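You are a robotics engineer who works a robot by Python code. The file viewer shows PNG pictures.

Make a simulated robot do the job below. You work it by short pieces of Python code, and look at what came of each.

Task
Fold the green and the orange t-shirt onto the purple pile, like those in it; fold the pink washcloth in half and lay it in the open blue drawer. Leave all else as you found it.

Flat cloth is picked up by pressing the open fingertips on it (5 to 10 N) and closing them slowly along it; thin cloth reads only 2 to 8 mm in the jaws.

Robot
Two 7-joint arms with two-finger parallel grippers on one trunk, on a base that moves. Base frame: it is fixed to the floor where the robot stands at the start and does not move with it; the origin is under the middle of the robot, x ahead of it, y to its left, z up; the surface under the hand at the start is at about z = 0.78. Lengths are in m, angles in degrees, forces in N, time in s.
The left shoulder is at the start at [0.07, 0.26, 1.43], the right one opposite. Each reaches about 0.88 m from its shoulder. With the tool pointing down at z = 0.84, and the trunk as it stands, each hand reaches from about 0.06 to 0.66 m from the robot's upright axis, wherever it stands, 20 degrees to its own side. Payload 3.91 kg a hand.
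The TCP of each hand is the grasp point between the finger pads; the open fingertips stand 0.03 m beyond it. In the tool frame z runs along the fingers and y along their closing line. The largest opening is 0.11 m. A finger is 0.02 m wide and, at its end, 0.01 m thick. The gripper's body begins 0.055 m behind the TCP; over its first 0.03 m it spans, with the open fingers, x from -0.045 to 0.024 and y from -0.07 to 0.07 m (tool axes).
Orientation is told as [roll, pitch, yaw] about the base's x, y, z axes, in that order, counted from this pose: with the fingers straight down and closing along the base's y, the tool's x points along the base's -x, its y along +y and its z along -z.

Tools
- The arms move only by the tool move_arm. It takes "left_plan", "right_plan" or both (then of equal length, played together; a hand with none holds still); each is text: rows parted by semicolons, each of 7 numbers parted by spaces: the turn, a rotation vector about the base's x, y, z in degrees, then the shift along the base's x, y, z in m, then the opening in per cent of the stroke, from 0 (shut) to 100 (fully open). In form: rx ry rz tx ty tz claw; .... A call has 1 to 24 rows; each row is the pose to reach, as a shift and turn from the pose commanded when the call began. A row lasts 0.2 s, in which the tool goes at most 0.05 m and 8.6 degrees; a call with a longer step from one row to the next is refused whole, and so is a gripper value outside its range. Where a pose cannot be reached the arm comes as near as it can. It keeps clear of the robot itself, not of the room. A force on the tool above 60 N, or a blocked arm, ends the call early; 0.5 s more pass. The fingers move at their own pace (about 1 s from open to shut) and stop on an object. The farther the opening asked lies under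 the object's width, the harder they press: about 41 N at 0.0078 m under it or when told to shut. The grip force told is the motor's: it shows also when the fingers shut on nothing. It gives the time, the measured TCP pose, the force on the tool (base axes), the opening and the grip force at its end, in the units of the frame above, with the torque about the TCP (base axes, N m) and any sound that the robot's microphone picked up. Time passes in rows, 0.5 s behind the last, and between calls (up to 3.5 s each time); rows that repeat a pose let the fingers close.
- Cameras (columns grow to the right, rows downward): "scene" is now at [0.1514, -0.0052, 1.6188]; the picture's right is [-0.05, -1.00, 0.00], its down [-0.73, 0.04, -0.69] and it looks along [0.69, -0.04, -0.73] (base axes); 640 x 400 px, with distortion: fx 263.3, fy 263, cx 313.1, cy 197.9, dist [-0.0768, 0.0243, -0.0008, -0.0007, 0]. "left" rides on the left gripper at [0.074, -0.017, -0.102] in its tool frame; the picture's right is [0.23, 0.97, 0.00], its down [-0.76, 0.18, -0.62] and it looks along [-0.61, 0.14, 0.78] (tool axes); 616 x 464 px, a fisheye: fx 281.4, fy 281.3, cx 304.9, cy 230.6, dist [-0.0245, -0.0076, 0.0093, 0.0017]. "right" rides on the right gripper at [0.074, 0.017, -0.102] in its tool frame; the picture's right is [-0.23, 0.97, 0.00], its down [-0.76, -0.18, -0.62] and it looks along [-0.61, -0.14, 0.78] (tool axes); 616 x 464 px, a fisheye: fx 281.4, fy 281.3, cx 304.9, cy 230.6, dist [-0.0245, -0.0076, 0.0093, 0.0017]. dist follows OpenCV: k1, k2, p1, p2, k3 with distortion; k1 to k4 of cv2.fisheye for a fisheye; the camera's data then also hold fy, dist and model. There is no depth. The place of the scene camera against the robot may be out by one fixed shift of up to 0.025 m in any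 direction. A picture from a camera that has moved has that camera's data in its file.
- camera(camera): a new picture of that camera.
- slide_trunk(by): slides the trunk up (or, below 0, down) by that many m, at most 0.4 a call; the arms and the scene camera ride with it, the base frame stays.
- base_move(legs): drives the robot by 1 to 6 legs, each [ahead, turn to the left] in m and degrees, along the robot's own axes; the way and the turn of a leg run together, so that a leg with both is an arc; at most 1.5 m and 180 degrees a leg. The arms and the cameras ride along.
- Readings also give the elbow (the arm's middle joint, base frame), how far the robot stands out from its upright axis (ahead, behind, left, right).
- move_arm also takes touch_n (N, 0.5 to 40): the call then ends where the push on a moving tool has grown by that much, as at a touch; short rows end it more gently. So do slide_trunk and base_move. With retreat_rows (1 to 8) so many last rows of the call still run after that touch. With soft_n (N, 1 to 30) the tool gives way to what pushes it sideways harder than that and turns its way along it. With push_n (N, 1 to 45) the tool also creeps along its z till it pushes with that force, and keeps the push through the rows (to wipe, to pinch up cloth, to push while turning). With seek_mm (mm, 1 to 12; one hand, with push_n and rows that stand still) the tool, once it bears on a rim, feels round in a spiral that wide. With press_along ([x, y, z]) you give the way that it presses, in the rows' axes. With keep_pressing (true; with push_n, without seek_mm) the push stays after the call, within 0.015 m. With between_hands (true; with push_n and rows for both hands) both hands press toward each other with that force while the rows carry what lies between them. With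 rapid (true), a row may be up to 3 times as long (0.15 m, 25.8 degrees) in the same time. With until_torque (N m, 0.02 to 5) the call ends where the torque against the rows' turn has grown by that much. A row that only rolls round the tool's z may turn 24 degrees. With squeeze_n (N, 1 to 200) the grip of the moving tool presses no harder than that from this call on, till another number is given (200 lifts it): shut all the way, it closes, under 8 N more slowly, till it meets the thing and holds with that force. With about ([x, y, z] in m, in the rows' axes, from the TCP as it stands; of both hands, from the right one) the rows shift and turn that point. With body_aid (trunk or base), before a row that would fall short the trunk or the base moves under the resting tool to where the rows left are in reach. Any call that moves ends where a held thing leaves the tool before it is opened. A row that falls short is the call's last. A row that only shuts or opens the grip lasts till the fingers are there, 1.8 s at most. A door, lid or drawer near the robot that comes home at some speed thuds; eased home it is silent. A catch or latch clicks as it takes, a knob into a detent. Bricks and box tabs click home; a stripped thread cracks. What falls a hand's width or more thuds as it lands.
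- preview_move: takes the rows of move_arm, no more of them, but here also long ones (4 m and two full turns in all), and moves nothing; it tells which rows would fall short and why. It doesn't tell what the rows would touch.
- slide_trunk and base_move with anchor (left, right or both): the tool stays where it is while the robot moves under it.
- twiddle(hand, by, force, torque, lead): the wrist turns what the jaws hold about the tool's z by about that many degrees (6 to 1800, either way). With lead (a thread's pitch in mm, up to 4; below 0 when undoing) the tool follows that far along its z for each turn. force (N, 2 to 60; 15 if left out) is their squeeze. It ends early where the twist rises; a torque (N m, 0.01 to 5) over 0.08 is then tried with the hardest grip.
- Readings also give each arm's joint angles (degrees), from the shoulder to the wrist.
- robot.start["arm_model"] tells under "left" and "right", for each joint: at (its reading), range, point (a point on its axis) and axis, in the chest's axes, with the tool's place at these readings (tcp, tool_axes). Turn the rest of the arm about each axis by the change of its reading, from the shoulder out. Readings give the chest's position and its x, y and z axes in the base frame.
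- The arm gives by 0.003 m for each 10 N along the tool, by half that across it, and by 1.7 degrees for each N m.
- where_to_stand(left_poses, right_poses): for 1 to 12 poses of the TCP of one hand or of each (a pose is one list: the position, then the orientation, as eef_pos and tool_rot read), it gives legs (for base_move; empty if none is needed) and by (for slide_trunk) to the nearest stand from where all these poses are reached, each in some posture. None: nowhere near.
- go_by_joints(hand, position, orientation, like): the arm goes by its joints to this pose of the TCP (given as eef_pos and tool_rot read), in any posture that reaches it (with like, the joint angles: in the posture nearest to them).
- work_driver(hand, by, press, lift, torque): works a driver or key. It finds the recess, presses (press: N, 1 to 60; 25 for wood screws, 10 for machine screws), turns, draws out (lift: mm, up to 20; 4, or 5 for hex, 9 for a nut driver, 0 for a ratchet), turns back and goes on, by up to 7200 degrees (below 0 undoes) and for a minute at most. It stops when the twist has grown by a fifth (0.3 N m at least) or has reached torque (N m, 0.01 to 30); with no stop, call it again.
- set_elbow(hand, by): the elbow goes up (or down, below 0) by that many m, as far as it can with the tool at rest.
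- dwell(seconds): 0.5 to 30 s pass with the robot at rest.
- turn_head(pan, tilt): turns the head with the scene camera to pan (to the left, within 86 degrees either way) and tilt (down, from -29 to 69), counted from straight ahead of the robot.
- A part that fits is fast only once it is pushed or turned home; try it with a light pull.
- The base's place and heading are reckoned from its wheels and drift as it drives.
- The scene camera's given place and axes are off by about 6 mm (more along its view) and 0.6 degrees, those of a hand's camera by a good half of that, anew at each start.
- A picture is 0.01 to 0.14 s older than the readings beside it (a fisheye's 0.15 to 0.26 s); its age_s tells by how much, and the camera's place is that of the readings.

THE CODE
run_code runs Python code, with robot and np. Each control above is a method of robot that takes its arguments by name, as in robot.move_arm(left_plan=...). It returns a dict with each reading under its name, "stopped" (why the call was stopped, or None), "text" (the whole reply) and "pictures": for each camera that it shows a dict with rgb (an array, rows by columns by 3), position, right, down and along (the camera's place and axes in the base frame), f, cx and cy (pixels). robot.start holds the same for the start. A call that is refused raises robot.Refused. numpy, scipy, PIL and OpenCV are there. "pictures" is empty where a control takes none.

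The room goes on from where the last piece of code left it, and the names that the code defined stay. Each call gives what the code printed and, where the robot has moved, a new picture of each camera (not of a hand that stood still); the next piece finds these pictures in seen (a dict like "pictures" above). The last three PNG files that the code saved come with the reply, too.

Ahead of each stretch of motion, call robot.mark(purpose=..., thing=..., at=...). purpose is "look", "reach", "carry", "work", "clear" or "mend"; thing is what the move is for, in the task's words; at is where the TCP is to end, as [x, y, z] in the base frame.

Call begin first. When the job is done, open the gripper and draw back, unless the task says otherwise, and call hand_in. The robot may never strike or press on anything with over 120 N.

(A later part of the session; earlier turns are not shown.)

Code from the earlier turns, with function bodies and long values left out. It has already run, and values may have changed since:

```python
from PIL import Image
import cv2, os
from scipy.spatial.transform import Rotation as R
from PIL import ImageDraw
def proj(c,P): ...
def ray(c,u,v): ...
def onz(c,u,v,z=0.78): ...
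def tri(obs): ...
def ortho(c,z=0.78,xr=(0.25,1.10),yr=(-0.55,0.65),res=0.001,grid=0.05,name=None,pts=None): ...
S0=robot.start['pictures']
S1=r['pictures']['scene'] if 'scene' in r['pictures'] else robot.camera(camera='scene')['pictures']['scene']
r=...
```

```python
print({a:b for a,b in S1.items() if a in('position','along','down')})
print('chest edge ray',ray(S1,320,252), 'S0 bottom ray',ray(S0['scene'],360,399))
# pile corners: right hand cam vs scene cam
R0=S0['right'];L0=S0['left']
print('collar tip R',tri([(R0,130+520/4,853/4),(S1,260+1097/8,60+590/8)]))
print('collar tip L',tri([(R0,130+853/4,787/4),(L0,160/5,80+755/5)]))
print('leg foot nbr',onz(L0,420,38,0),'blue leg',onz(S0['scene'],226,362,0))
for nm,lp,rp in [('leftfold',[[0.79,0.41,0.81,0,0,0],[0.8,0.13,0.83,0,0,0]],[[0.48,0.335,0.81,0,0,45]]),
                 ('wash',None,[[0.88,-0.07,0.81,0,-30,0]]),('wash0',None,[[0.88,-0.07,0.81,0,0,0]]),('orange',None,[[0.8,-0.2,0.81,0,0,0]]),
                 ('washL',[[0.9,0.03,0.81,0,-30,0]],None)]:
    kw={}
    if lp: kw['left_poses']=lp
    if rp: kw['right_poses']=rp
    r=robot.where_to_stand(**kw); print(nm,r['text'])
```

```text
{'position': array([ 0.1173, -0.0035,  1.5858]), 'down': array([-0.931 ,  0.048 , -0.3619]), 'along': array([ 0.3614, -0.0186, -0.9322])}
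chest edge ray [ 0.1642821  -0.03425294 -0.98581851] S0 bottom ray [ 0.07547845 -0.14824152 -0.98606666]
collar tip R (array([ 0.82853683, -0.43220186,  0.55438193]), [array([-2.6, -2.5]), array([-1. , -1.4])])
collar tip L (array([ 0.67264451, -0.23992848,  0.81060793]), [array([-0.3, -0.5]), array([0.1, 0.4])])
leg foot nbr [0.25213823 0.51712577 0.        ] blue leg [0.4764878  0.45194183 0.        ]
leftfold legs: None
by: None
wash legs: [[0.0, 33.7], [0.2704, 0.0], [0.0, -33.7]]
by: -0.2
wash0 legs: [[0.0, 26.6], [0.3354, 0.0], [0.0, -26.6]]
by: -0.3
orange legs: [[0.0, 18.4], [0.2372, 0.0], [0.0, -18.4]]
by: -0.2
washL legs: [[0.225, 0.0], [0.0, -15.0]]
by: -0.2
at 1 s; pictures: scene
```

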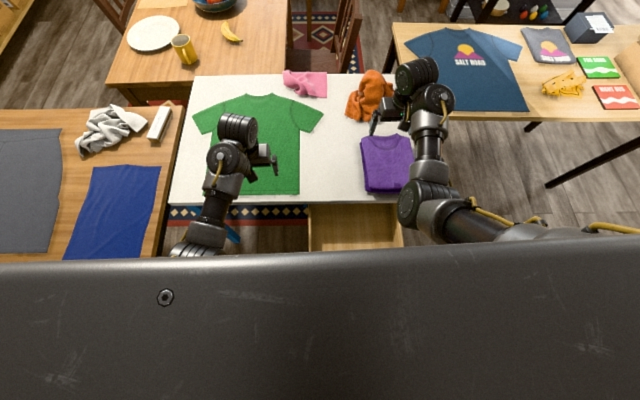

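```python
from scipy.optimize import least_squares
AM=robot.start['arm_model']
R00=np.diag([-1.,1,-1])
def rotm(rpy): return R.from_euler('xyz',rpy,degrees=True).as_matrix()@R00
def rpy_of(M): return R.from_matrix(M@R00.T).as_euler('xyz',degrees=True)
def fk(h,q,chest=(0,0,1.43),hd=0):
    m=AM[h]; Rm=np.eye(3); t=np.zeros(3); pts=[]
    for i in range(7):
        p=np.array(m['point'][i]); a=np.array(m['axis'][i]); a=a/np.linalg.norm(a)
        pts.append(Rm@p+t)
        Ri=R.from_rotvec(a*np.radians(q[i]-m['at'][i])).as_matrix()
        t=t+Rm@(p-Ri@p); Rm=Rm@Ri
    P=Rm@np.array(m['tcp'])+t; M=Rm@np.array(m['tool_axes']).T
    H=R.from_euler('z',hd,degrees=True).as_matrix()
    return H@P+chest,H@M,np.array(pts)@H.T+chest
def ik(h,P,M,chest,q0=None,hd=0,w=2e-5,ez=None):
    m=AM[h]; lo,hi=np.array(m['range']).T
    q0=np.array(m['at'] if q0 is None else q0,float)
    def f(q):
        p,Mm,pts=fk(h,q,chest,hd)
        e=[p-P,0.2*R.from_matrix(Mm@M.T).as_rotvec(),w*(q-q0)]
        if ez is not None: e.append([0.05*(pts[3][2]-ez)])
        return np.concatenate(e)
    s=least_squares(f,np.clip(q0,lo+3.1,hi-3.1),bounds=(lo+3,hi-3))
    p,Mm,pts=fk(h,s.x,chest,hd)
    return s.x,np.linalg.norm(p-P),np.degrees(np.linalg.norm(R.from_matrix(Mm@M.T).as_rotvec())),pts
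def lean(az,ang,yaw):
    # fingers point toward azimuth az, ang degrees off the vertical; yaw about the vertical first
    ax=np.array([np.sin(np.radians(az)),-np.cos(np.radians(az)),0])
    return R.from_rotvec(ax*np.radians(ang)).as_matrix()@rotm([0,0,yaw])
np.set_printoptions(precision=3,suppress=True,linewidth=160)
print(fk('left',AM['left']['at'])[:2], lean(0,30,0)[:,2])
for ch in [(0.15,0,1.23),(0.15,0.075,1.23),(0.15,0.075,1.18)]:
    print('chest',ch)
    for h,P,M in [('left',[0.79,0.41,0.81],lean(0,0,0)),('left',[0.80,0.13,0.83],lean(0,0,0)),('left',[0.77,-0.05,0.81],lean(0,0,0)),('left',[0.77,-0.05,0.81],lean(-30,25,-30)),
              ('right',[0.48,0.335,0.81],lean(0,0,0)),('right',[0.48,0.335,0.81],lean(45,25,45)),('right',[0.47,0.04,0.81],lean(0,0,0)),
              ('right',[0.77,-0.05,0.81],lean(0,0,0)),('right',[0.77,0.25,0.83],lean(60,35,0)),
              ('left',[0.87,0.27,0.83],lean(0,25,0)),('right',[0.87,0.11,0.83],lean(20,40,0)),('left',[0.47,0.27,0.81],lean(0,0,90)),('right',[0.47,0.11,0.81],lean(0,0,90)),
              ('right',[0.88,-0.07,0.81],lean(0,30,0))]:
        q,e,a,pts=ik(h,np.array(P),M,np.array(ch))
        print(h,P,rpy_of(M).round(),'err %.3f %.1f'%(e,a),q.round(),'elbow',pts[3])
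Image.fromarray(S0['scene']['rgb'][360:400,295:430]).resize((1350,400),Image.BICUBIC).save('a.png')
```

```text
(array([0.482, 0.149, 0.924]), array([[-1.   ,  0.   ,  0.001],
       [ 0.   ,  1.   , -0.   ],
       [-0.001, -0.   , -1.   ]])) [ 0.5    0.    -0.866]
chest (0.15, 0, 1.23)
left [0.79, 0.41, 0.81] [0. 0. 0.] err 0.000 0.0 [  42.   10.   13.   58.   -9. -101.   -8.] elbow [0.49  0.333 0.974]
left [0.8, 0.13, 0.83] [0. 0. 0.] err 0.000 0.0 [  43.   -9.   -9.   59.   -1. -103.   13.] elbow [0.499 0.198 0.98 ]
left [0.77, -0.05, 0.81] [0. 0. 0.] err 0.002 0.6 [ 58. -20. -19.  23. -42. -80.  69.] elbow [0.534 0.121 1.069]
left [0.77, -0.05, 0.81] [  0. -25. -30.] err 0.000 0.0 [ 32. -15. -25.  68.  -8. -79.   7.] elbow [0.436 0.148 0.939]
right [0.48, 0.335, 0.81] [0. 0. 0.] err 0.079 26.5 [ 20. -20. -71.  81. -16. -81.  90.] elbow [ 0.346 -0.103  0.908]
right [0.48, 0.335, 0.81] [ -0. -25.  45.] err 0.041 11.9 [ 28. -20. -79.  79. -17. -70.  57.] elbow [ 0.388 -0.102  0.928]
right [0.47, 0.04, 0.81] [0. 0. 0.] err 0.017 6.8 [   5.   -6.  -50.  110.   -0. -112.   50.] elbow [ 0.275 -0.194  0.86 ]
right [0.77, -0.05, 0.81] [0. 0. 0.] err 0.000 0.0 [  42.  -14.  -10.   57.  -21. -101.   38.] elbow [ 0.485 -0.163  0.977]
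right [0.77, 0.25, 0.83] [ 31. -17.  -5.] err 0.023 5.1 [ 64. -20. -79.  36. -38. -18. 123.] elbow [ 0.532 -0.102  1.082]
left [0.87, 0.27, 0.83] [  0. -25.   0.] err 0.000 0.0 [ 39.   2.   1.  65.  -8. -79.   6.] elbow [0.482 0.272 0.956]
right [0.87, 0.11, 0.83] [ 16. -37.  -5.] err 0.000 0.0 [ 52. -20. -38.  33.  -4. -47.  49.] elbow [ 0.509 -0.113  1.033]
left [0.47, 0.27, 0.81] [ 0.  0. 90.] err 0.010 7.1 [  24.   45.  -83.  137.   81. -112.   95.] elbow [0.342 0.507 0.968]
right [0.47, 0.11, 0.81] [ 0.  0. 90.] err 0.012 4.2 [  10.  -15.  -55.   98.   -0. -112.  -34.] elbow [ 0.301 -0.139  0.88 ]
right [0.88, -0.07, 0.81] [  0. -30.   0.] err 0.000 0.0 [ 45.  -7. -28.  51.  -3. -67.  31.] elbow [ 0.503 -0.201  0.984]
chest (0.15, 0.075, 1.23)
left [0.79, 0.41, 0.81] [0. 0. 0.] err 0.000 0.0 [  40.    5.    8.   63.   -6. -103.   -3.] elbow [0.484 0.37  0.96 ]
left [0.8, 0.13, 0.83] [0. 0. 0.] err 0.000 0.0 [ 47. -15. -13.  50.   1. -99.  19.] elbow [0.507 0.233 1.004]
left [0.77, -0.05, 0.81] [0. 0. 0.] err 0.029 10.2 [ 57. -20. -33.  29. -54. -67.  89.] elbow [0.528 0.19  1.063]
left [0.77, -0.05, 0.81] [  0. -25. -30.] err 0.000 0.0 [ 40. -20. -33.  54. -11. -72.  20.] elbow [0.463 0.19  0.978]
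right [0.48, 0.335, 0.81] [0. 0. 0.] err 0.052 14.9 [ 17. -20. -70.  86.  11. -98.  62.] elbow [ 0.332 -0.028  0.903]
right [0.48, 0.335, 0.81] [ -0. -25.  45.] err 0.006 2.0 [ 21. -20. -71.  84.  -9. -85.  39.] elbow [ 0.353 -0.028  0.911]
right [0.47, 0.04, 0.81] [0. 0. 0.] err 0.018 8.1 [  -0.    0.  -42.  121.   -0. -112.   42.] elbow [ 0.24  -0.166  0.851]
right [0.77, -0.05, 0.81] [0. 0. 0.] err 0.000 0.0 [  38.  -10.   -2.   64.  -26. -105.   33.] elbow [ 0.476 -0.12   0.957]
right [0.77, 0.25, 0.83] [ 31. -17.  -5.] err 0.000 0.0 [ 46. -20. -28.  44. -38. -54.  73.] elbow [ 0.492 -0.042  1.008]
left [0.87, 0.27, 0.83] [  0. -25.   0.] err 0.000 0.0 [ 40.  -2.  -9.  64.  -3. -79.  12.] elbow [0.486 0.319 0.959]
right [0.87, 0.11, 0.83] [ 16. -37.  -5.] err 0.000 0.0 [ 41. -15. -24.  53.   2. -56.  27.] elbow [ 0.479 -0.074  0.975]
left [0.47, 0.27, 0.81] [ 0.  0. 90.] err 0.011 7.8 [  36.   36. -100.  136.   81. -112.  110.] elbow [0.406 0.533 0.965]
right [0.47, 0.11, 0.81] [ 0.  0. 90.] err 0.017 7.0 [   5.   -6.  -49.  111.   -0. -112.  -40.] elbow [ 0.272 -0.123  0.859]
right [0.88, -0.07, 0.81] [  0. -30.   0.] err 0.000 0.0 [ 41.  -1. -20.  59.  -8. -69.  27.] elbow [ 0.49  -0.168  0.964]
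chest (0.15, 0.075, 1.18)
left [0.79, 0.41, 0.81] [0. 0. 0.] err 0.000 0.0 [  42.    4.    8.   69.   -5. -111.   -4.] elbow [0.493 0.369 0.918]
left [0.8, 0.13, 0.83] [0. 0. 0.] err 0.000 0.0 [  48.  -15.  -13.   57.    1. -107.   19.] elbow [0.512 0.232 0.961]
left [0.77, -0.05, 0.81] [0. 0. 0.] err 0.027 10.6 [ 65. -20. -37.  27. -69. -61. 105.] elbow [0.546 0.188 1.053]
left [0.77, -0.05, 0.81] [  0. -25. -30.] err 0.000 0.0 [ 42. -20. -30.  60. -21. -80.  28.] elbow [0.472 0.191 0.936]
right [0.48, 0.335, 0.81] [0. 0. 0.] err 0.061 15.3 [  22.  -20.  -75.   93.   26. -107.   52.] elbow [ 0.356 -0.028  0.863]
right [0.48, 0.335, 0.81] [ -0. -25.  45.] err 0.013 4.1 [ 22. -20. -73.  92.   3. -92.  29.] elbow [ 0.355 -0.028  0.862]
right [0.47, 0.04, 0.81] [0. 0. 0.] err 0.033 14.7 [  -1.    1.  -42.  128.   -0. -112.   42.] elbow [ 0.237 -0.169  0.801]
right [0.77, -0.05, 0.81] [0. 0. 0.] err 0.001 0.2 [  39.   -9.  -10.   72.   -2. -112.   15.] elbow [ 0.48  -0.12   0.911]
right [0.77, 0.25, 0.83] [ 31. -17.  -5.] err 0.000 0.0 [ 49. -20. -25.  50. -47. -59.  82.] elbow [ 0.502 -0.043  0.969]
left [0.87, 0.27, 0.83] [  0. -25.   0.] err 0.000 0.0 [ 42.  -2.  -8.  70.  -3. -87.  11.] elbow [0.494 0.317 0.918]
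right [0.87, 0.11, 0.83] [ 16. -37.  -5.] err 0.000 0.0 [ 42. -14. -25.  60.  -1. -65.  32.] elbow [ 0.486 -0.081  0.93 ]
left [0.47, 0.27, 0.81] [ 0.  0. 90.] err 0.029 13.9 [ -15.  -20.    9.  141.  -29. -112.  100.] elbow [0.157 0.21  0.827]
right [0.47, 0.11, 0.81] [ 0.  0. 90.] err 0.032 13.6 [   5.   -6.  -49.  118.   -0. -112.  -40.] elbow [ 0.271 -0.125  0.809]
right [0.88, -0.07, 0.81] [  0. -30.   0.] err 0.000 0.0 [ 42.  -1. -18.  65. -13. -77.  31.] elbow [ 0.497 -0.17   0.921]
at 1 s; pictures: a.png
```

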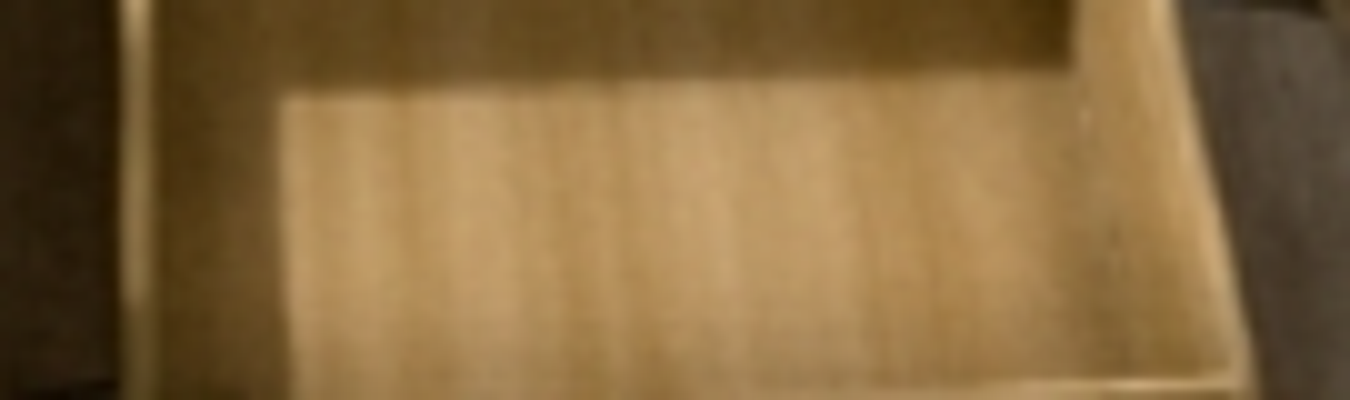

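```python
from scipy.spatial.transform import Slerp
from scipy.interpolate import PchipInterpolator
ST=dict(robot.start)
def upd(r):
    for k,v in r.items():
        if k not in('pictures',): ST[k]=v
    return r
def cur(h): return np.array(ST[h+'_eef_pos'],float),rotm(ST[h+'_tool_rot'])
CL={'left':100.,'right':100.}
def brief(r):
    print('t',r.get('time'),'stopped:',r.get('stopped'))
    for h in('left','right'):
        if h+'_eef_pos' in r: print(' ',h,r[h+'_eef_pos'],r[h+'_tool_rot'],'F',r[h+'_ft_force'],'w',r[h+'_grip_width'],'gf',r[h+'_gripper_force'],'q',r[h+'_joint angles'],'el',r[h+'_elbow'])
    known=('time','left_','right_','trunk travel','robot x','stands out','chest','head pan')
    for l in r['text'].split('\n'):
        if not l.startswith(known) or 'short' in l: print('  >',l)
    print('  chest',r.get('chest position'),'base',r.get('robot x, y, heading'))
def mkpath(h,wps,smooth=True):
    # wps: list of (pos, M or None, claw or None); returns function of s in [0,len(wps)]
    p,M=cur(h); Ps=[p]; Ms=[M]; Cs=[CL[h]]
    for w in wps:
        Ps.append(np.array(w[0],float) if w[0] is not None else Ps[-1]); Ms.append(w[1] if len(w)>1 and w[1] is not None else Ms[-1]); Cs.append(w[2] if len(w)>2 and w[2] is not None else Cs[-1])
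    return np.array(Ps),Ms,np.array(Cs,float)
def plan(left=None,right=None,step=0.04,dang=7.5,ease=True,hold=0,smooth=True,n=None):
    H={h:mkpath(h,w) for h,w in(('left',left),('right',right)) if w}
    K=len(list(H.values())[0][0])
    seg=np.full(K-1,1e-3)
    for Ps,Ms,Cs in H.values():
        assert len(Ps)==K
        for i in range(K-1):
            a=np.degrees(R.from_matrix(Ms[i+1]@Ms[i].T).magnitude())
            seg[i]=max(seg[i],np.linalg.norm(Ps[i+1]-Ps[i])/step,a/dang)
    T=np.r_[0,np.cumsum(seg)]
    N=n or max(1,int(np.ceil(T[-1]+(1 if ease and T[-1]>2 else 0))))
    while True:
        w=np.ones(N)
        if ease and N>3: w[0]=w[-1]=0.5
        ts=np.minimum(np.cumsum(w)/w.sum()*T[-1],T[-1])
        out={}; ok=True
        for h,(Ps,Ms,Cs) in H.items():
            P=PchipInterpolator(T,Ps)(ts) if smooth and K>2 else np.array([np.interp(ts,T,Ps[:,j]) for j in range(3)]).T
            Q=Slerp(T,R.from_matrix(np.array(Ms)))(ts).as_matrix(); C=np.interp(ts,T,Cs)
            d=np.linalg.norm(np.diff(np.vstack([Ps[0],P]),axis=0),axis=1)
            Qa=np.concatenate([[Ms[0]],Q]); da=[np.degrees(R.from_matrix(Qa[i+1]@Qa[i].T).magnitude()) for i in range(N)]
            if d.max()>max(0.049,step*1.2 if step>0.05 else 0) or max(da)>max(8.5,dang*1.1 if dang>8.6 else 0): ok=False
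            out[h]=[(P[i],Q[i],C[i]) for i in range(N)]+[(P[-1],Q[-1],C[-1])]*hold
        if ok: return out
        N+=1
def rows(h,L):
    p,M=cur(h)
    return '; '.join(' '.join('%.4f'%x for x in np.r_[np.degrees(R.from_matrix(Q@M.T).as_rotvec()),P-p])+' %.1f'%C for P,Q,C in L)
def prev(pl):
    r=robot.preview_move(**{h+'_plan':rows(h,L[:24]) for h,L in pl.items()}); print('preview(%d rows):'%len(list(pl.values())[0]),r['text']); return r
def run(pl,quiet=False,**kw):
    N=len(list(pl.values())[0]); nb=int(np.ceil(N/24)); m=int(np.ceil(N/nb))
    for i in range(0,N,m):
        r=upd(robot.move_arm(**{h+'_plan':rows(h,L[i:i+m]) for h,L in pl.items()},**kw))
        for h,L in pl.items(): CL[h]=L[i:i+m][-1][2]
        if r['stopped']: break
    if not quiet: brief(r)
    return r
def cam(n): return robot.camera(camera=n)['pictures'][n]
def big(c,name,s=2,box=None):
    a=c['rgb']
    if box: a=a[box[1]:box[3],box[0]:box[2]]
    Image.fromarray(a).resize((int(a.shape[1]*s),int(a.shape[0]*s)),Image.BICUBIC).save(name)
pl=plan(right=[([0.50,-0.15,1.0],rotm([0,0,90]),45)])
prev(pl)
robot.mark(purpose="look",thing="gap between the open blue drawer and the base",at=[0.50,-0.15,1.0])
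r=run(pl)
RL=cam('right'); big(RL,'a.png',2)
```

```text
preview(14 rows): right hand would fall short: row 2, 3, 4, 5, 6, 7, 8, 9, 10, 11, 12, 13, 14 (row 2: the arm would meet the robot's body; short by 0.011 m and 7.0 degrees; another posture of the arm reaches the last pose; with body_aid the robot looks for a place from which the rows are in reach)
t 2.7 stopped: None
  left [0.4829, 0.1491, 0.9238] [0.0, 0.0, 0.0] F [0.0, 0.0, 0.2] w 0.11 gf 0.0 q [13.1, -3.7, -14.2, 90.3, -1.2, -103.9, 15.8] el [0.185, 0.228, 1.07]
  right [0.5739, -0.2571, 0.979] [-0.1, 0.0, 3.6] F [0.2, 0.0, -0.3] w 0.103 gf 0.0 q [29.3, -4.7, 15.4, 77.3, -38.7, -108.7, 22.2] el [0.281, -0.237, 1.115]
  > right hand out of reach, approached as far as the arm can: row 2 (row 2: the arm would meet the robot's body; short by 0.011 m and 7.0 degrees)
  > right joints allow a turn about the tool's z of: [220.0, 0.0]
  chest [0.0001, 0.0, 1.4299] base [0.0008, 0.0011, 0.0]
at 3 s; pictures: scene, right, a.png
```

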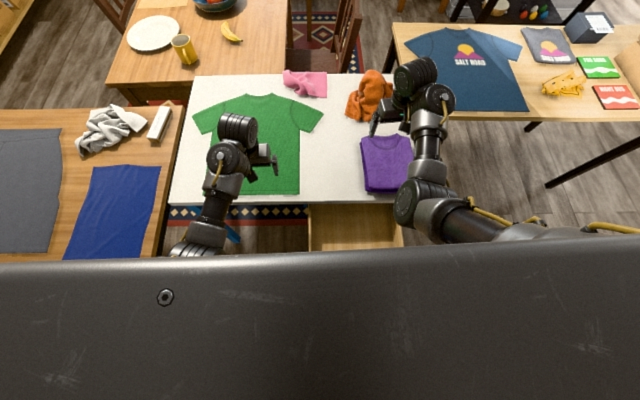

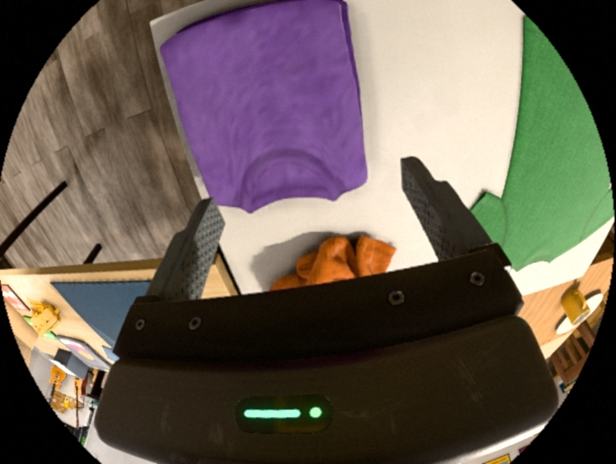

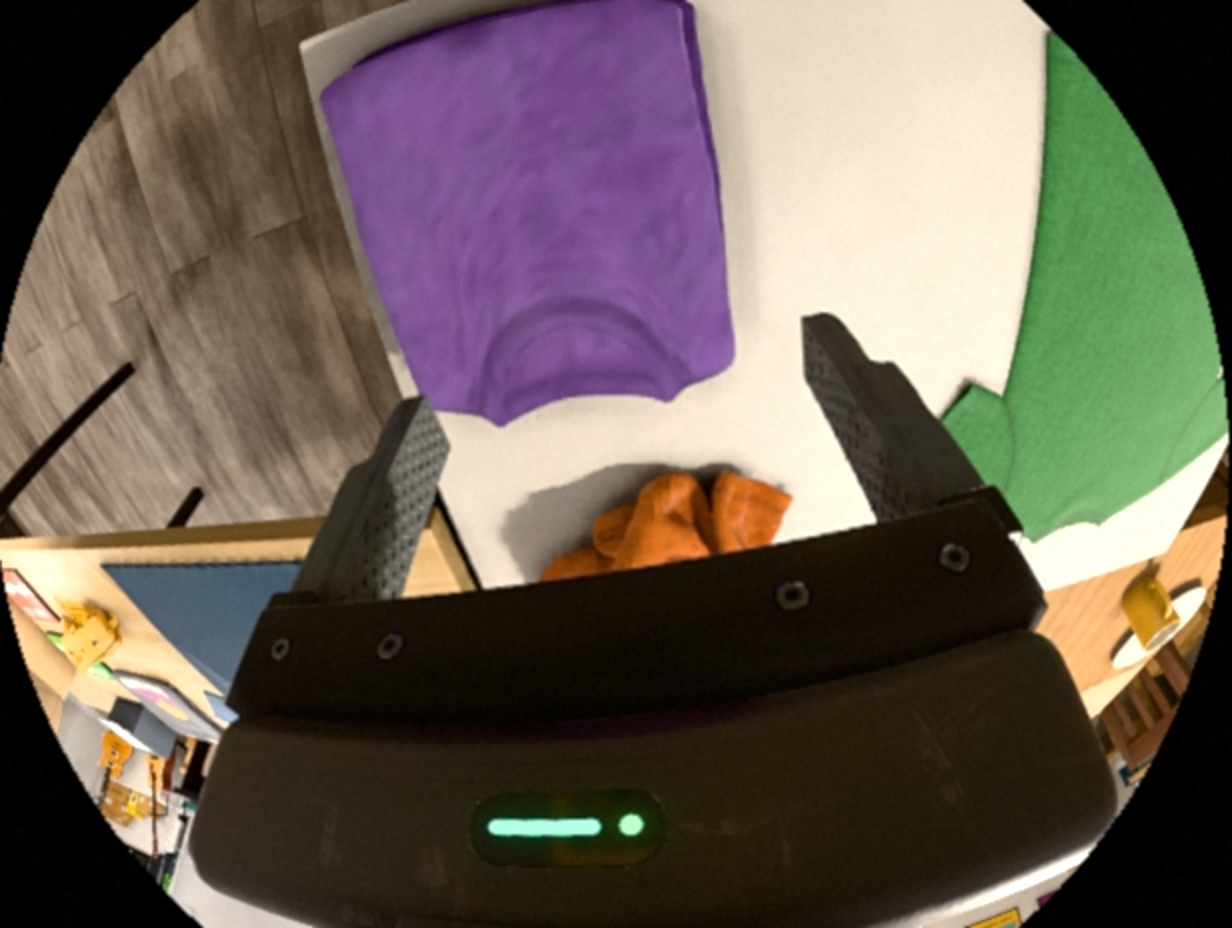

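```python
CL['right']=93.
def ok(pl,show=True):
    # preview the whole path, thinned to at most 24 rows
    N=len(list(pl.values())[0]); idx=np.unique(np.round(np.linspace(0,N-1,min(N,24))).astype(int))
    r=robot.preview_move(**{h+'_plan':rows(h,[L[i] for i in idx]) for h,L in pl.items()})
    good='short' not in r['text']
    if show or not good: print('preview(%d rows):'%N,r['text'])
    return good
def go(pl,**kw):
    if not ok(pl,False): raise RuntimeError('preview short')
    return run(pl,**kw)
for wp in ([([0.56,-0.2,0.95],lean(10,20,45),60),([0.54,-0.15,0.95],lean(20,20,95),45)],
           [([0.56,-0.2,0.92],lean(10,15,45),60),([0.52,-0.15,0.92],lean(20,10,95),45)],
           [([0.55,-0.2,0.93],lean(10,10,45),60),([0.50,-0.15,0.93],lean(20,0,95),45)]):
    ok(plan(right=wp))
```

```text
preview(14 rows): every row is in reach
preview(14 rows): every row is in reach
preview(14 rows): every row is in reach
at 3 s; pictures: scene
```

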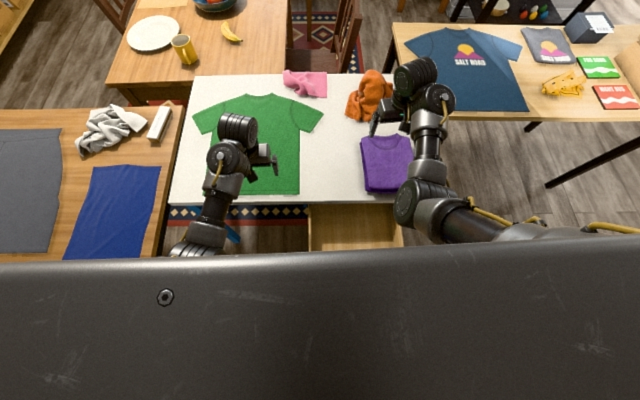

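```python
robot.mark(purpose="look",thing="gap between the open blue drawer and the base",at=[0.50,-0.15,0.93])
r=go(plan(right=[([0.55,-0.2,0.93],lean(10,10,45),60),([0.50,-0.15,0.93],lean(20,0,95),45)]))
RL=cam('right'); big(RL,'a.png',2)
```

```text
t 7.0 stopped: None
  left [0.4829, 0.1491, 0.9237] [0.0, 0.0, 0.0] F [-0.2, 0.4, 0.0] w 0.11 gf 0.1 q [13.1, -3.7, -14.2, 90.3, -1.2, -103.9, 15.8] el [0.185, 0.228, 1.069]
  right [0.5004, -0.1501, 0.9297] [0.2, 0.1, 95.0] F [0.2, 0.1, -0.2] w 0.0489 gf 0.0 q [16.0, -7.3, -4.4, 86.6, -23.9, -104.6, -65.6] el [0.203, -0.21, 1.078]
  > right joints allow a turn about the tool's z of: [40.0, -30.0]
  chest [0.0003, 0.0, 1.4297] base [0.0008, 0.0011, 0.0]
at 7 s; pictures: scene, right, a.png
```

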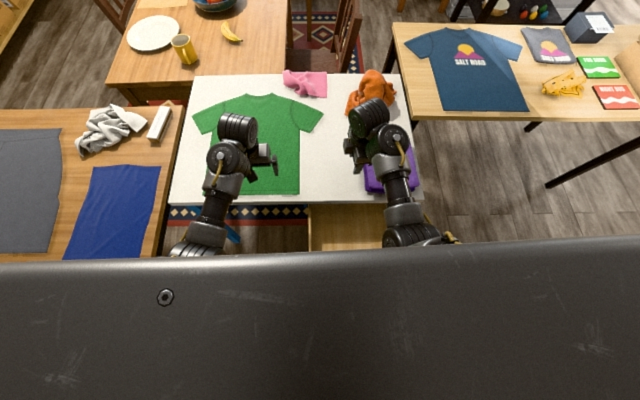

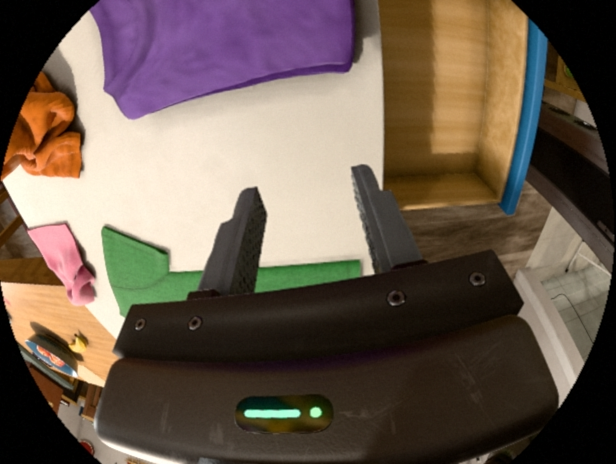

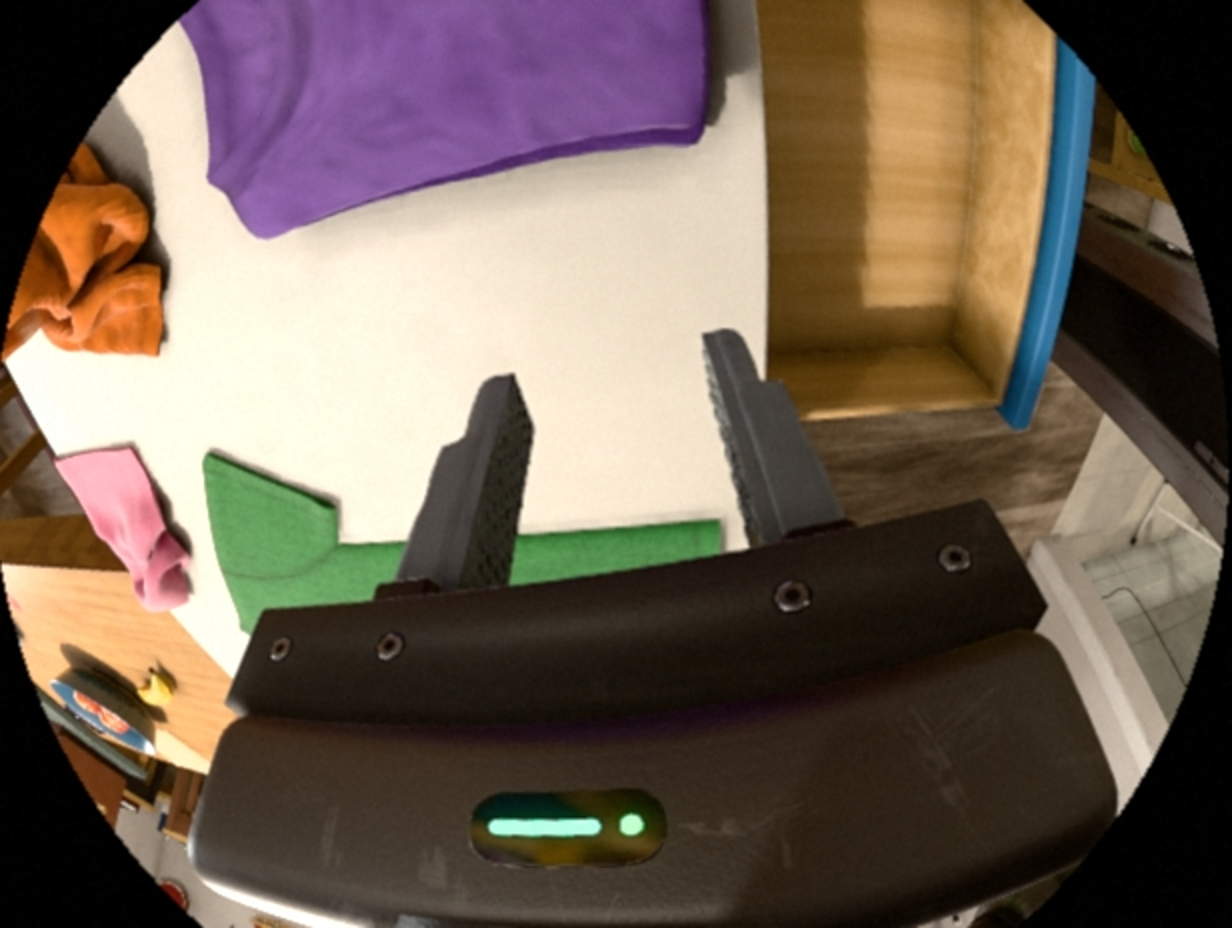

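```python
print(RL['position'])
for nm,(u,v) in dict(colL1=(1054,360),colL2=(1200,510),colM1=(1060,325),colM2=(1215,450),colR1=(1080,258),colR2=(1222,340),colRR=(1088,215),colRR2=(1195,265)).items():
    d=ray(RL,u/2,v/2); print(nm,d,[ (RL['position']+d*(y-RL['position'][1])/d[1]).round(3) for y in(0.07,0,-0.07)])
sc=S0['scene']
print('front-left inner top',onz(RL,998/2,404/2,0.75),onz(RL,998/2,404/2,0.73),'blue corner',onz(RL,1027/2,428/2,0.75))
print('floor corner',[onz(RL,950/2,343/2,z) for z in(0.62,0.64,0.66,0.68)])
print('left wall top scene',[onz(sc,308.8,380,z) for z in (0.71,0.73,0.75)],'hand',[onz(RL,900/2,412/2,z) for z in (0.71,0.73,0.75)])
print('right wall top scene',[onz(sc,419,398.5,z) for z in (0.71,0.73,0.75)])
print('pile corner far-left',tri([(RL,262/2,235/2),(R0,130+977/4,700/4)]),'collar tip',tri([(RL,209/2,180/2),(R0,130+853/4,787/4),(L0,160/5,80+755/5)]))
print('green hem R corner',tri([(RL,719/2,520/2),(L0,175,81)]))
print('green R sleeve tip',tri([(RL,209/2,452/2),(S0['scene'],140+728/4,170+233/4)]))
big(RL,'a.png',5,(470,0,616,300))
ortho(RL,z=0.78,name='b.png',xr=(0.1,1.1),yr=(-0.45,0.35))
```

```text
[ 0.49  -0.225  1.031]
colL1 [-0.669  0.392 -0.631] [array([-0.013,  0.07 ,  0.556]), array([0.107, 0.   , 0.669]), array([ 0.226, -0.07 ,  0.782])]
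colL2 [-0.82   0.472 -0.324] [array([-0.022,  0.07 ,  0.828]), array([0.1  , 0.   , 0.876]), array([ 0.221, -0.07 ,  0.924])]
colM1 [-0.681  0.338 -0.649] [array([-0.104,  0.07 ,  0.464]), array([0.037, 0.   , 0.599]), array([ 0.178, -0.07 ,  0.733])]
colM2 [-0.845  0.392 -0.363] [array([-0.145,  0.07 ,  0.758]), array([0.006, 0.   , 0.822]), array([ 0.157, -0.07 ,  0.887])]
colR1 [-0.713  0.225 -0.664] [array([-0.443,  0.07 ,  0.162]), array([-0.222,  0.   ,  0.368]), array([ 0.   , -0.07 ,  0.574])]
colR2 [-0.863  0.25  -0.439] [array([-0.527,  0.07 ,  0.513]), array([-0.285,  0.   ,  0.636]), array([-0.044, -0.07 ,  0.759])]
colRR [-0.725  0.154 -0.672] [array([-0.897,  0.07 , -0.255]), array([-0.568,  0.   ,  0.05 ]), array([-0.238, -0.07 ,  0.355])]
colRR2 [-0.84   0.166 -0.516] [array([-0.999,  0.07 ,  0.116]), array([-0.645,  0.   ,  0.333]), array([-0.292, -0.07 ,  0.55 ])]
front-left inner top [ 0.24  -0.016  0.75 ] [ 0.222 -0.001  0.73 ] blue corner [0.201 0.009 0.75 ]
floor corner [array([0.205, 0.005, 0.62 ]), array([ 0.219, -0.006,  0.64 ]), array([ 0.232, -0.017,  0.66 ]), array([ 0.246, -0.029,  0.68 ])]
left wall top scene [array([0.276, 0.001, 0.71 ]), array([0.273, 0.001, 0.73 ]), array([0.271, 0.   , 0.75 ])] hand [array([0.302, 0.011, 0.71 ]), array([ 0.314, -0.003,  0.73 ]), array([ 0.325, -0.018,  0.75 ])]
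right wall top scene [array([ 0.21, -0.31,  0.71]), array([ 0.209, -0.303,  0.73 ]), array([ 0.208, -0.296,  0.75 ])]
pile corner far-left (array([ 0.661, -0.2  ,  0.795]), [array([-0. ,  0.6]), array([-0.5, -0.1])]) collar tip (array([ 0.672, -0.239,  0.811]), [array([-1.7, -0.3]), array([ 0.5, -1.5]), array([0.2, 0. ])])
green hem R corner (array([0.456, 0.024, 0.785]), [array([-0.1,  0. ]), array([-0. , -0.1])])
green R sleeve tip (array([ 0.782, -0.075,  0.78 ]), [array([ 3.2, -0.2]), array([ 0.5, -1.1])])
at 7 s; pictures: a.png, b.png
```

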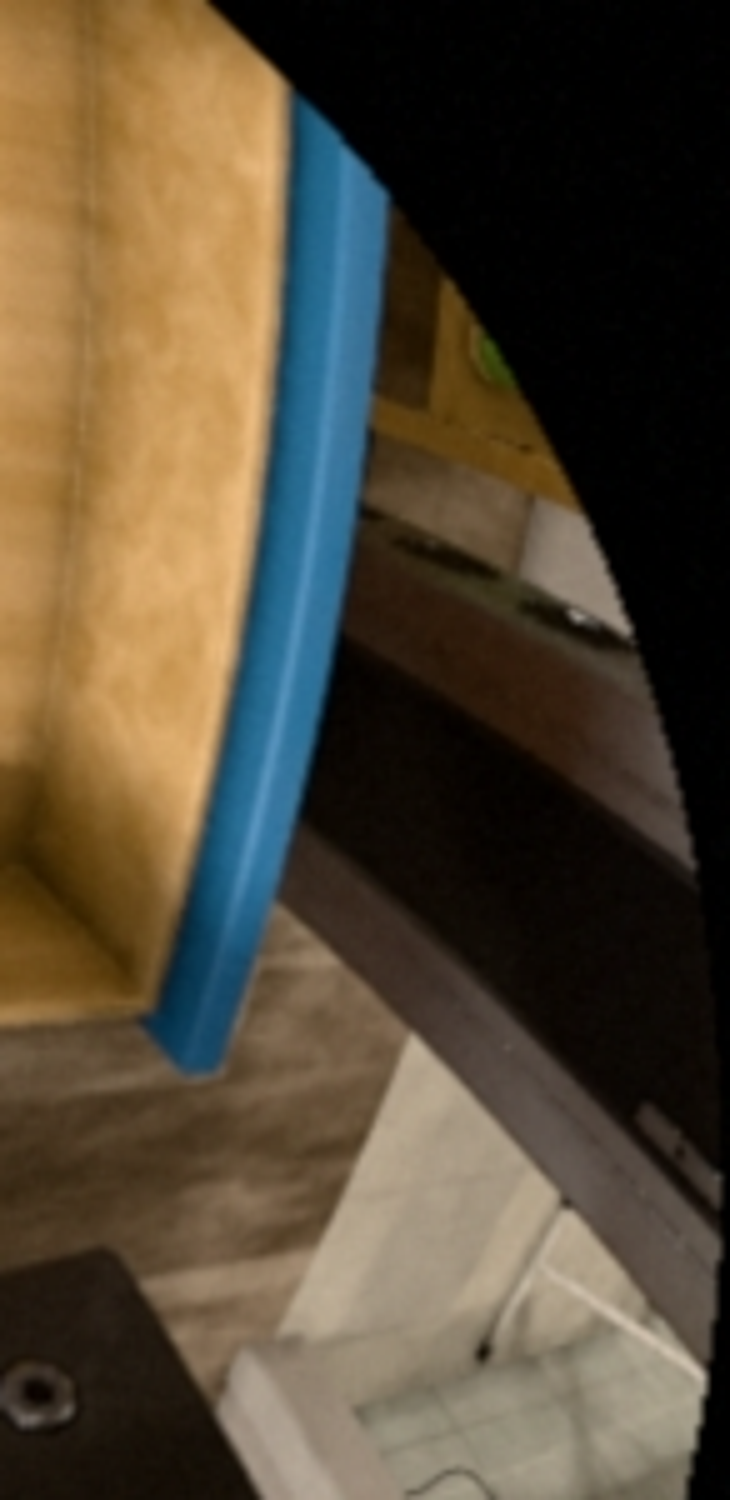

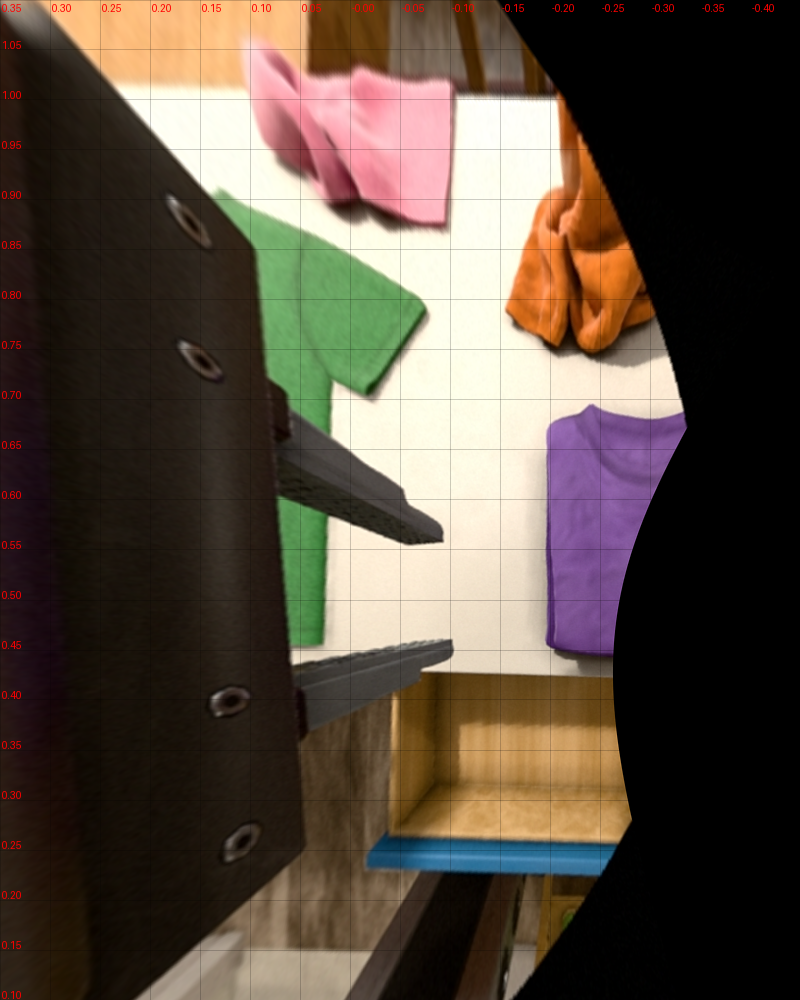

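```python
def ik2(h,P,M,chest,q0=None,hd=0,q6=105):
    m=AM[h]; lo,hi=np.array(m['range']).T.copy(); lo=lo+1; hi=hi-1; lo[5]=-q6; hi[5]=q6; lo[3]=10
    best=None
    for qq in ([q0] if q0 is not None else [m['at'],[30,20,-40,90,20,-70,20],[40,-15,-50,70,0,-60,40]]):
        qq=np.clip(np.array(qq,float),lo+.1,hi-.1)
        def f(q):
            p,Mm,pts=fk(h,q,chest,hd)
            return np.concatenate([p-P,0.2*R.from_matrix(Mm@M.T).as_rotvec(),2e-5*(q-qq)])
        s=least_squares(f,qq,bounds=(lo,hi),max_nfev=60)
        p,Mm,pts=fk(h,s.x,chest,hd); res=(s.x,np.linalg.norm(p-P),np.degrees(R.from_matrix(Mm@M.T).magnitude()),pts)
        if best is None or res[1]+res[2]*.003<best[1]+best[2]*.003-1e-3: best=res
        if best[1]<1e-3: break
    return best
def Rx(a): return R.from_euler('x',a,degrees=True).as_matrix()
def Ry(a): return R.from_euler('y',a,degrees=True).as_matrix()
def Rz(a): return R.from_euler('z',a,degrees=True).as_matrix()
def tcp(tip,M): return np.array(tip,float)-0.03*M[:,2]
T=[('left',[0.79,0.40,0.785],lean(0,10,0)),('left',[0.785,0.15,0.80],Rx(25)@lean(0,20,0)),
   ('right',[0.48,0.335,0.785],lean(45,25,45)),('right',[0.48,0.335,0.785],lean(35,30,35)),('right',[0.48,0.23,0.80],lean(60,45,30)),
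   ('left',[0.775,-0.045,0.785],lean(-25,30,-25)),('left',[0.78,0.21,0.80],Rx(-30)@lean(0,10,0)),
   ('right',[0.775,-0.045,0.785],lean(0,10,0)),('right',[0.78,0.21,0.80],lean(30,25,0)),
   ('right',[0.47,0.04,0.785],lean(0,15,0)),('right',[0.47,0.14,0.80],Rx(-15)@lean(0,20,0)),
   ('left',[0.47,0.04,0.785],lean(-30,20,-30)),('left',[0.47,0.14,0.80],lean(-60,45,-30)),
   ('left',[0.87,0.25,0.81],lean(0,25,0)),('right',[0.87,0.11,0.81],lean(20,35,0)),('right',[0.88,-0.07,0.785],lean(0,30,0))]
for ch in [(0.15,0.09,1.23),(0.15,0.09,1.28),(0.15,0.11,1.26)]:
    print('chest',ch)
    for h,P,M in T:
        q,e,a,pts=ik2(h,tcp(P,M),M,np.array(ch))
        print(h,P,rpy_of(M).round(),'err %.3f %.1f'%(e,a),q.round(),'elbow',pts[3])
```

```text
chest (0.15, 0.09, 1.23)
left [0.79, 0.4, 0.785] [  0. -10.   0.] err 0.000 0.0 [ 33.   2.   7.  76.  -6. -99.  -1.] elbow [0.451 0.367 0.93 ]
left [0.785, 0.15, 0.8] [ 26. -18.  -9.] err 0.000 0.0 [  45.   -6.  -54.   64.    3. -100.   38.] elbow [0.496 0.289 0.977]
right [0.48, 0.335, 0.785] [ -0. -25.  45.] err 0.000 0.0 [ 19. -19. -67.  87. -25. -89.  50.] elbow [ 0.347 -0.019  0.906]
right [0.48, 0.335, 0.785] [  0. -30.  35.] err 0.000 0.0 [ 26. -17. -79.  88. -16. -89.  64.] elbow [ 0.379 -0.031  0.915]
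right [0.48, 0.23, 0.8] [ 27. -38.  21.] err 0.000 0.0 [ -8.  -6. -44. 115. -13. -71.  24.] elbow [ 0.192 -0.109  0.856]
left [0.775, -0.045, 0.785] [ -0. -30. -25.] err 0.000 0.0 [ 35. -19. -38.  60.   3. -70.  16.] elbow [0.442 0.206 0.958]
left [0.78, 0.21, 0.8] [-30.  -9.   5.] err 0.000 0.0 [  35.  -21.   28.   78.   -3. -100.   -9.] elbow [0.446 0.227 0.951]
right [0.775, -0.045, 0.785] [  0. -10.   0.] err 0.000 0.0 [  33.   -7.   -5.   75.  -27. -100.   35.] elbow [ 0.45  -0.12   0.932]
right [0.78, 0.21, 0.8] [ 13. -21.  -2.] err 0.000 0.0 [ 38. -20. -30.  60.  -6. -77.  43.] elbow [ 0.454 -0.025  0.969]
right [0.47, 0.04, 0.785] [  0. -15.   0.] err 0.013 6.2 [   6.   14.  -57.  128.   -1. -105.   59.] elbow [ 0.276 -0.236  0.86 ]
right [0.47, 0.14, 0.8] [-16. -19.   5.] err 0.039 17.2 [  23.    3.  -79.  111.   -0. -105.   74.] elbow [ 0.372 -0.16   0.882]
left [0.47, 0.04, 0.785] [ -0. -20. -30.] err 0.000 0.0 [   6.   -0.  -56.  119.  -16. -105.   41.] elbow [0.275 0.323 0.855]
left [0.47, 0.14, 0.8] [-27. -38. -21.] err 0.000 0.0 [ -18.  -22.  -15.  134.   70. -102.  -94.] elbow [0.141 0.201 0.89 ]
left [0.87, 0.25, 0.81] [  0. -25.   0.] err 0.000 0.0 [ 39.  -3. -13.  68.  -1. -82.  15.] elbow [0.479 0.322 0.954]
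right [0.87, 0.11, 0.81] [ 13. -33.  -4.] err 0.000 0.0 [ 40. -13. -24.  59.  -3. -65.  31.] elbow [ 0.476 -0.075  0.966]
right [0.88, -0.07, 0.785] [  0. -30.   0.] err 0.000 0.0 [ 38.   1. -18.  65. -10. -72.  28.] elbow [ 0.476 -0.165  0.95 ]
chest (0.15, 0.09, 1.28)
left [0.79, 0.4, 0.785] [  0. -10.   0.] err 0.000 0.0 [ 32.   3.   7.  69.  -8. -91.   1.] elbow [0.444 0.371 0.974]
left [0.785, 0.15, 0.8] [ 26. -18.  -9.] err 0.000 0.0 [ 43.  -7. -57.  55.   8. -92.  36.] elbow [0.488 0.277 1.021]
right [0.48, 0.335, 0.785] [ -0. -25.  45.] err 0.000 0.0 [ 20. -17. -73.  81. -14. -81.  45.] elbow [ 0.352 -0.032  0.952]
right [0.48, 0.335, 0.785] [  0. -30.  35.] err 0.000 0.0 [ 26. -16. -86.  82.  -3. -81.  57.] elbow [ 0.376 -0.039  0.96 ]
right [0.48, 0.23, 0.8] [ 27. -38.  21.] err 0.000 0.0 [-13.  -9. -39. 108. -10. -62.  12.] elbow [ 0.16  -0.094  0.913]
left [0.775, -0.045, 0.785] [ -0. -30. -25.] err 0.000 0.0 [ 35. -20. -38.  50.   4. -61.  14.] elbow [0.438 0.2   1.008]
left [0.78, 0.21, 0.8] [-30.  -9.   5.] err 0.000 0.0 [ 34. -20.  31.  70. -10. -93.  -6.] elbow [0.442 0.237 0.994]
right [0.775, -0.045, 0.785] [  0. -10.   0.] err 0.000 0.0 [ 32.  -5. -10.  69. -23. -91.  34.] elbow [ 0.445 -0.134  0.976]
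right [0.78, 0.21, 0.8] [ 13. -21.  -2.] err 0.000 0.0 [ 37. -21. -31.  51.  -1. -68.  38.] elbow [ 0.449 -0.021  1.017]
right [0.47, 0.04, 0.785] [  0. -15.   0.] err 0.000 0.1 [   4.   11.  -53.  120.  -11. -105.   65.] elbow [ 0.262 -0.215  0.906]
right [0.47, 0.14, 0.8] [-16. -19.   5.] err 0.026 10.8 [  23.    1.  -82.  103.   -0. -105.   76.] elbow [ 0.369 -0.146  0.932]
left [0.47, 0.04, 0.785] [ -0. -20. -30.] err 0.000 0.0 [  9.   5. -63. 112. -10. -96.  44.] elbow [0.292 0.354 0.907]
left [0.47, 0.14, 0.8] [-27. -38. -21.] err 0.000 0.0 [ 12.  39. -66. 125. -18. -46.  68.] elbow [0.297 0.567 0.978]
left [0.87, 0.25, 0.81] [  0. -25.   0.] err 0.000 0.0 [ 38.  -3. -14.  60.  -0. -73.  15.] elbow [0.474 0.322 1.   ]
right [0.87, 0.11, 0.81] [ 13. -33.  -4.] err 0.000 0.0 [ 39. -14. -22.  50.   0. -56.  27.] elbow [ 0.472 -0.067  1.015]
right [0.88, -0.07, 0.785] [  0. -30.   0.] err 0.000 0.0 [ 37.  -0. -20.  56.  -5. -63.  24.] elbow [ 0.473 -0.158  0.997]
chest (0.15, 0.11, 1.26)
left [0.79, 0.4, 0.785] [  0. -10.   0.] err 0.000 0.0 [ 32.   1.   5.  73.  -7. -94.   2.] elbow [0.445 0.382 0.955]
left [0.785, 0.15, 0.8] [ 26. -18.  -9.] err 0.000 0.0 [ 45.  -9. -57.  55.   7. -95.  37.] elbow [0.493 0.284 1.011]
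right [0.48, 0.335, 0.785] [ -0. -25.  45.] err 0.000 0.0 [ 19. -15. -69.  88. -21. -85.  48.] elbow [ 0.347 -0.025  0.925]
right [0.48, 0.335, 0.785] [  0. -30.  35.] err 0.000 0.0 [ 26. -13. -83.  89. -11. -85.  62.] elbow [ 0.381 -0.036  0.936]
right [0.48, 0.23, 0.8] [ 27. -38.  21.] err 0.000 0.0 [-14.  -9. -35. 114. -18. -66.  17.] elbow [ 0.152 -0.074  0.894]
left [0.775, -0.045, 0.785] [ -0. -30. -25.] err 0.000 0.0 [ 37. -22. -40.  49.   2. -63.  20.] elbow [0.448 0.212 1.001]
left [0.78, 0.21, 0.8] [-30.  -9.   5.] err 0.000 0.0 [ 34. -21.  28.  73.  -7. -94.  -5.] elbow [0.44  0.245 0.977]
right [0.775, -0.045, 0.785] [  0. -10.   0.] err 0.000 0.0 [ 32.  -5.  -6.  73. -26. -95.  33.] elbow [ 0.444 -0.116  0.955]
right [0.78, 0.21, 0.8] [ 13. -21.  -2.] err 0.000 0.0 [ 35. -18. -29.  59.  -5. -73.  40.] elbow [ 0.446 -0.017  0.986]
right [0.47, 0.04, 0.785] [  0. -15.   0.] err 0.004 2.1 [   5.   15.  -56.  125.   -1. -105.   58.] elbow [ 0.267 -0.223  0.891]
right [0.47, 0.14, 0.8] [-16. -19.   5.] err 0.031 13.6 [  22.    5.  -80.  110.   -0. -105.   75.] elbow [ 0.368 -0.154  0.911]
left [0.47, 0.04, 0.785] [ -0. -20. -30.] err 0.000 0.0 [ 10.   1. -63. 112. -12. -99.  45.] elbow [0.297 0.35  0.889]
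left [0.47, 0.14, 0.8] [-27. -38. -21.] err 0.000 0.0 [ 16.  37. -68. 128. -20. -51.  73.] elbow [0.319 0.573 0.955]
left [0.87, 0.25, 0.81] [  0. -25.   0.] err 0.000 0.0 [ 39.  -4. -16.  62.   1. -76.  16.] elbow [0.478 0.334 0.984]
right [0.87, 0.11, 0.81] [ 13. -33.  -4.] err 0.000 0.0 [ 38. -12. -21.  57.  -3. -61.  28.] elbow [ 0.468 -0.062  0.987]
right [0.88, -0.07, 0.785] [  0. -30.   0.] err 0.000 0.0 [ 37.   1. -17.  61.  -9. -67.  24.] elbow [ 0.47  -0.151  0.975]
at 7 s; pictures: none, as the robot has not moved
```

```python
robot.mark(purpose="reach",thing="green t-shirt",at=[0.63,0.24,0.924])
r=upd(robot.turn_head(pan=0,tilt=52))
r=upd(robot.base_move(legs=[[0.05,42],[0.08,0],[0.05,-42]])); brief(r)
S2=cam('scene'); L2=cam('left'); R2=cam('right')
ortho(S2,name='a.png',xr=(0.3,1.1)); ortho(L2,z=0.783,name='b.png',xr=(0.3,1.1)); ortho(R2,z=0.783,name='c.png',xr=(0.3,1.1))
```

```text
t 13.6 stopped: None
  left [0.6334, 0.2382, 0.9234] [0.0, 0.0, 0.0] F [0.3, 0.5, -0.1] w 0.11 gf 0.0 q [13.1, -3.7, -14.2, 90.3, -1.2, -103.9, 15.8] el [0.335, 0.318, 1.069]
  right [0.6508, -0.0606, 0.9295] [0.2, 0.0, 94.9] F [0.0, -0.2, -0.1] w 0.0489 gf 0.0 q [16.0, -7.3, -4.3, 86.6, -23.9, -104.5, -65.6] el [0.354, -0.12, 1.078]
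  chest [0.1509, 0.0894, 1.4297] base [0.1483, 0.089, -0.1]
at 14 s; pictures: scene, right, left, a.png, b.png, c.png
```

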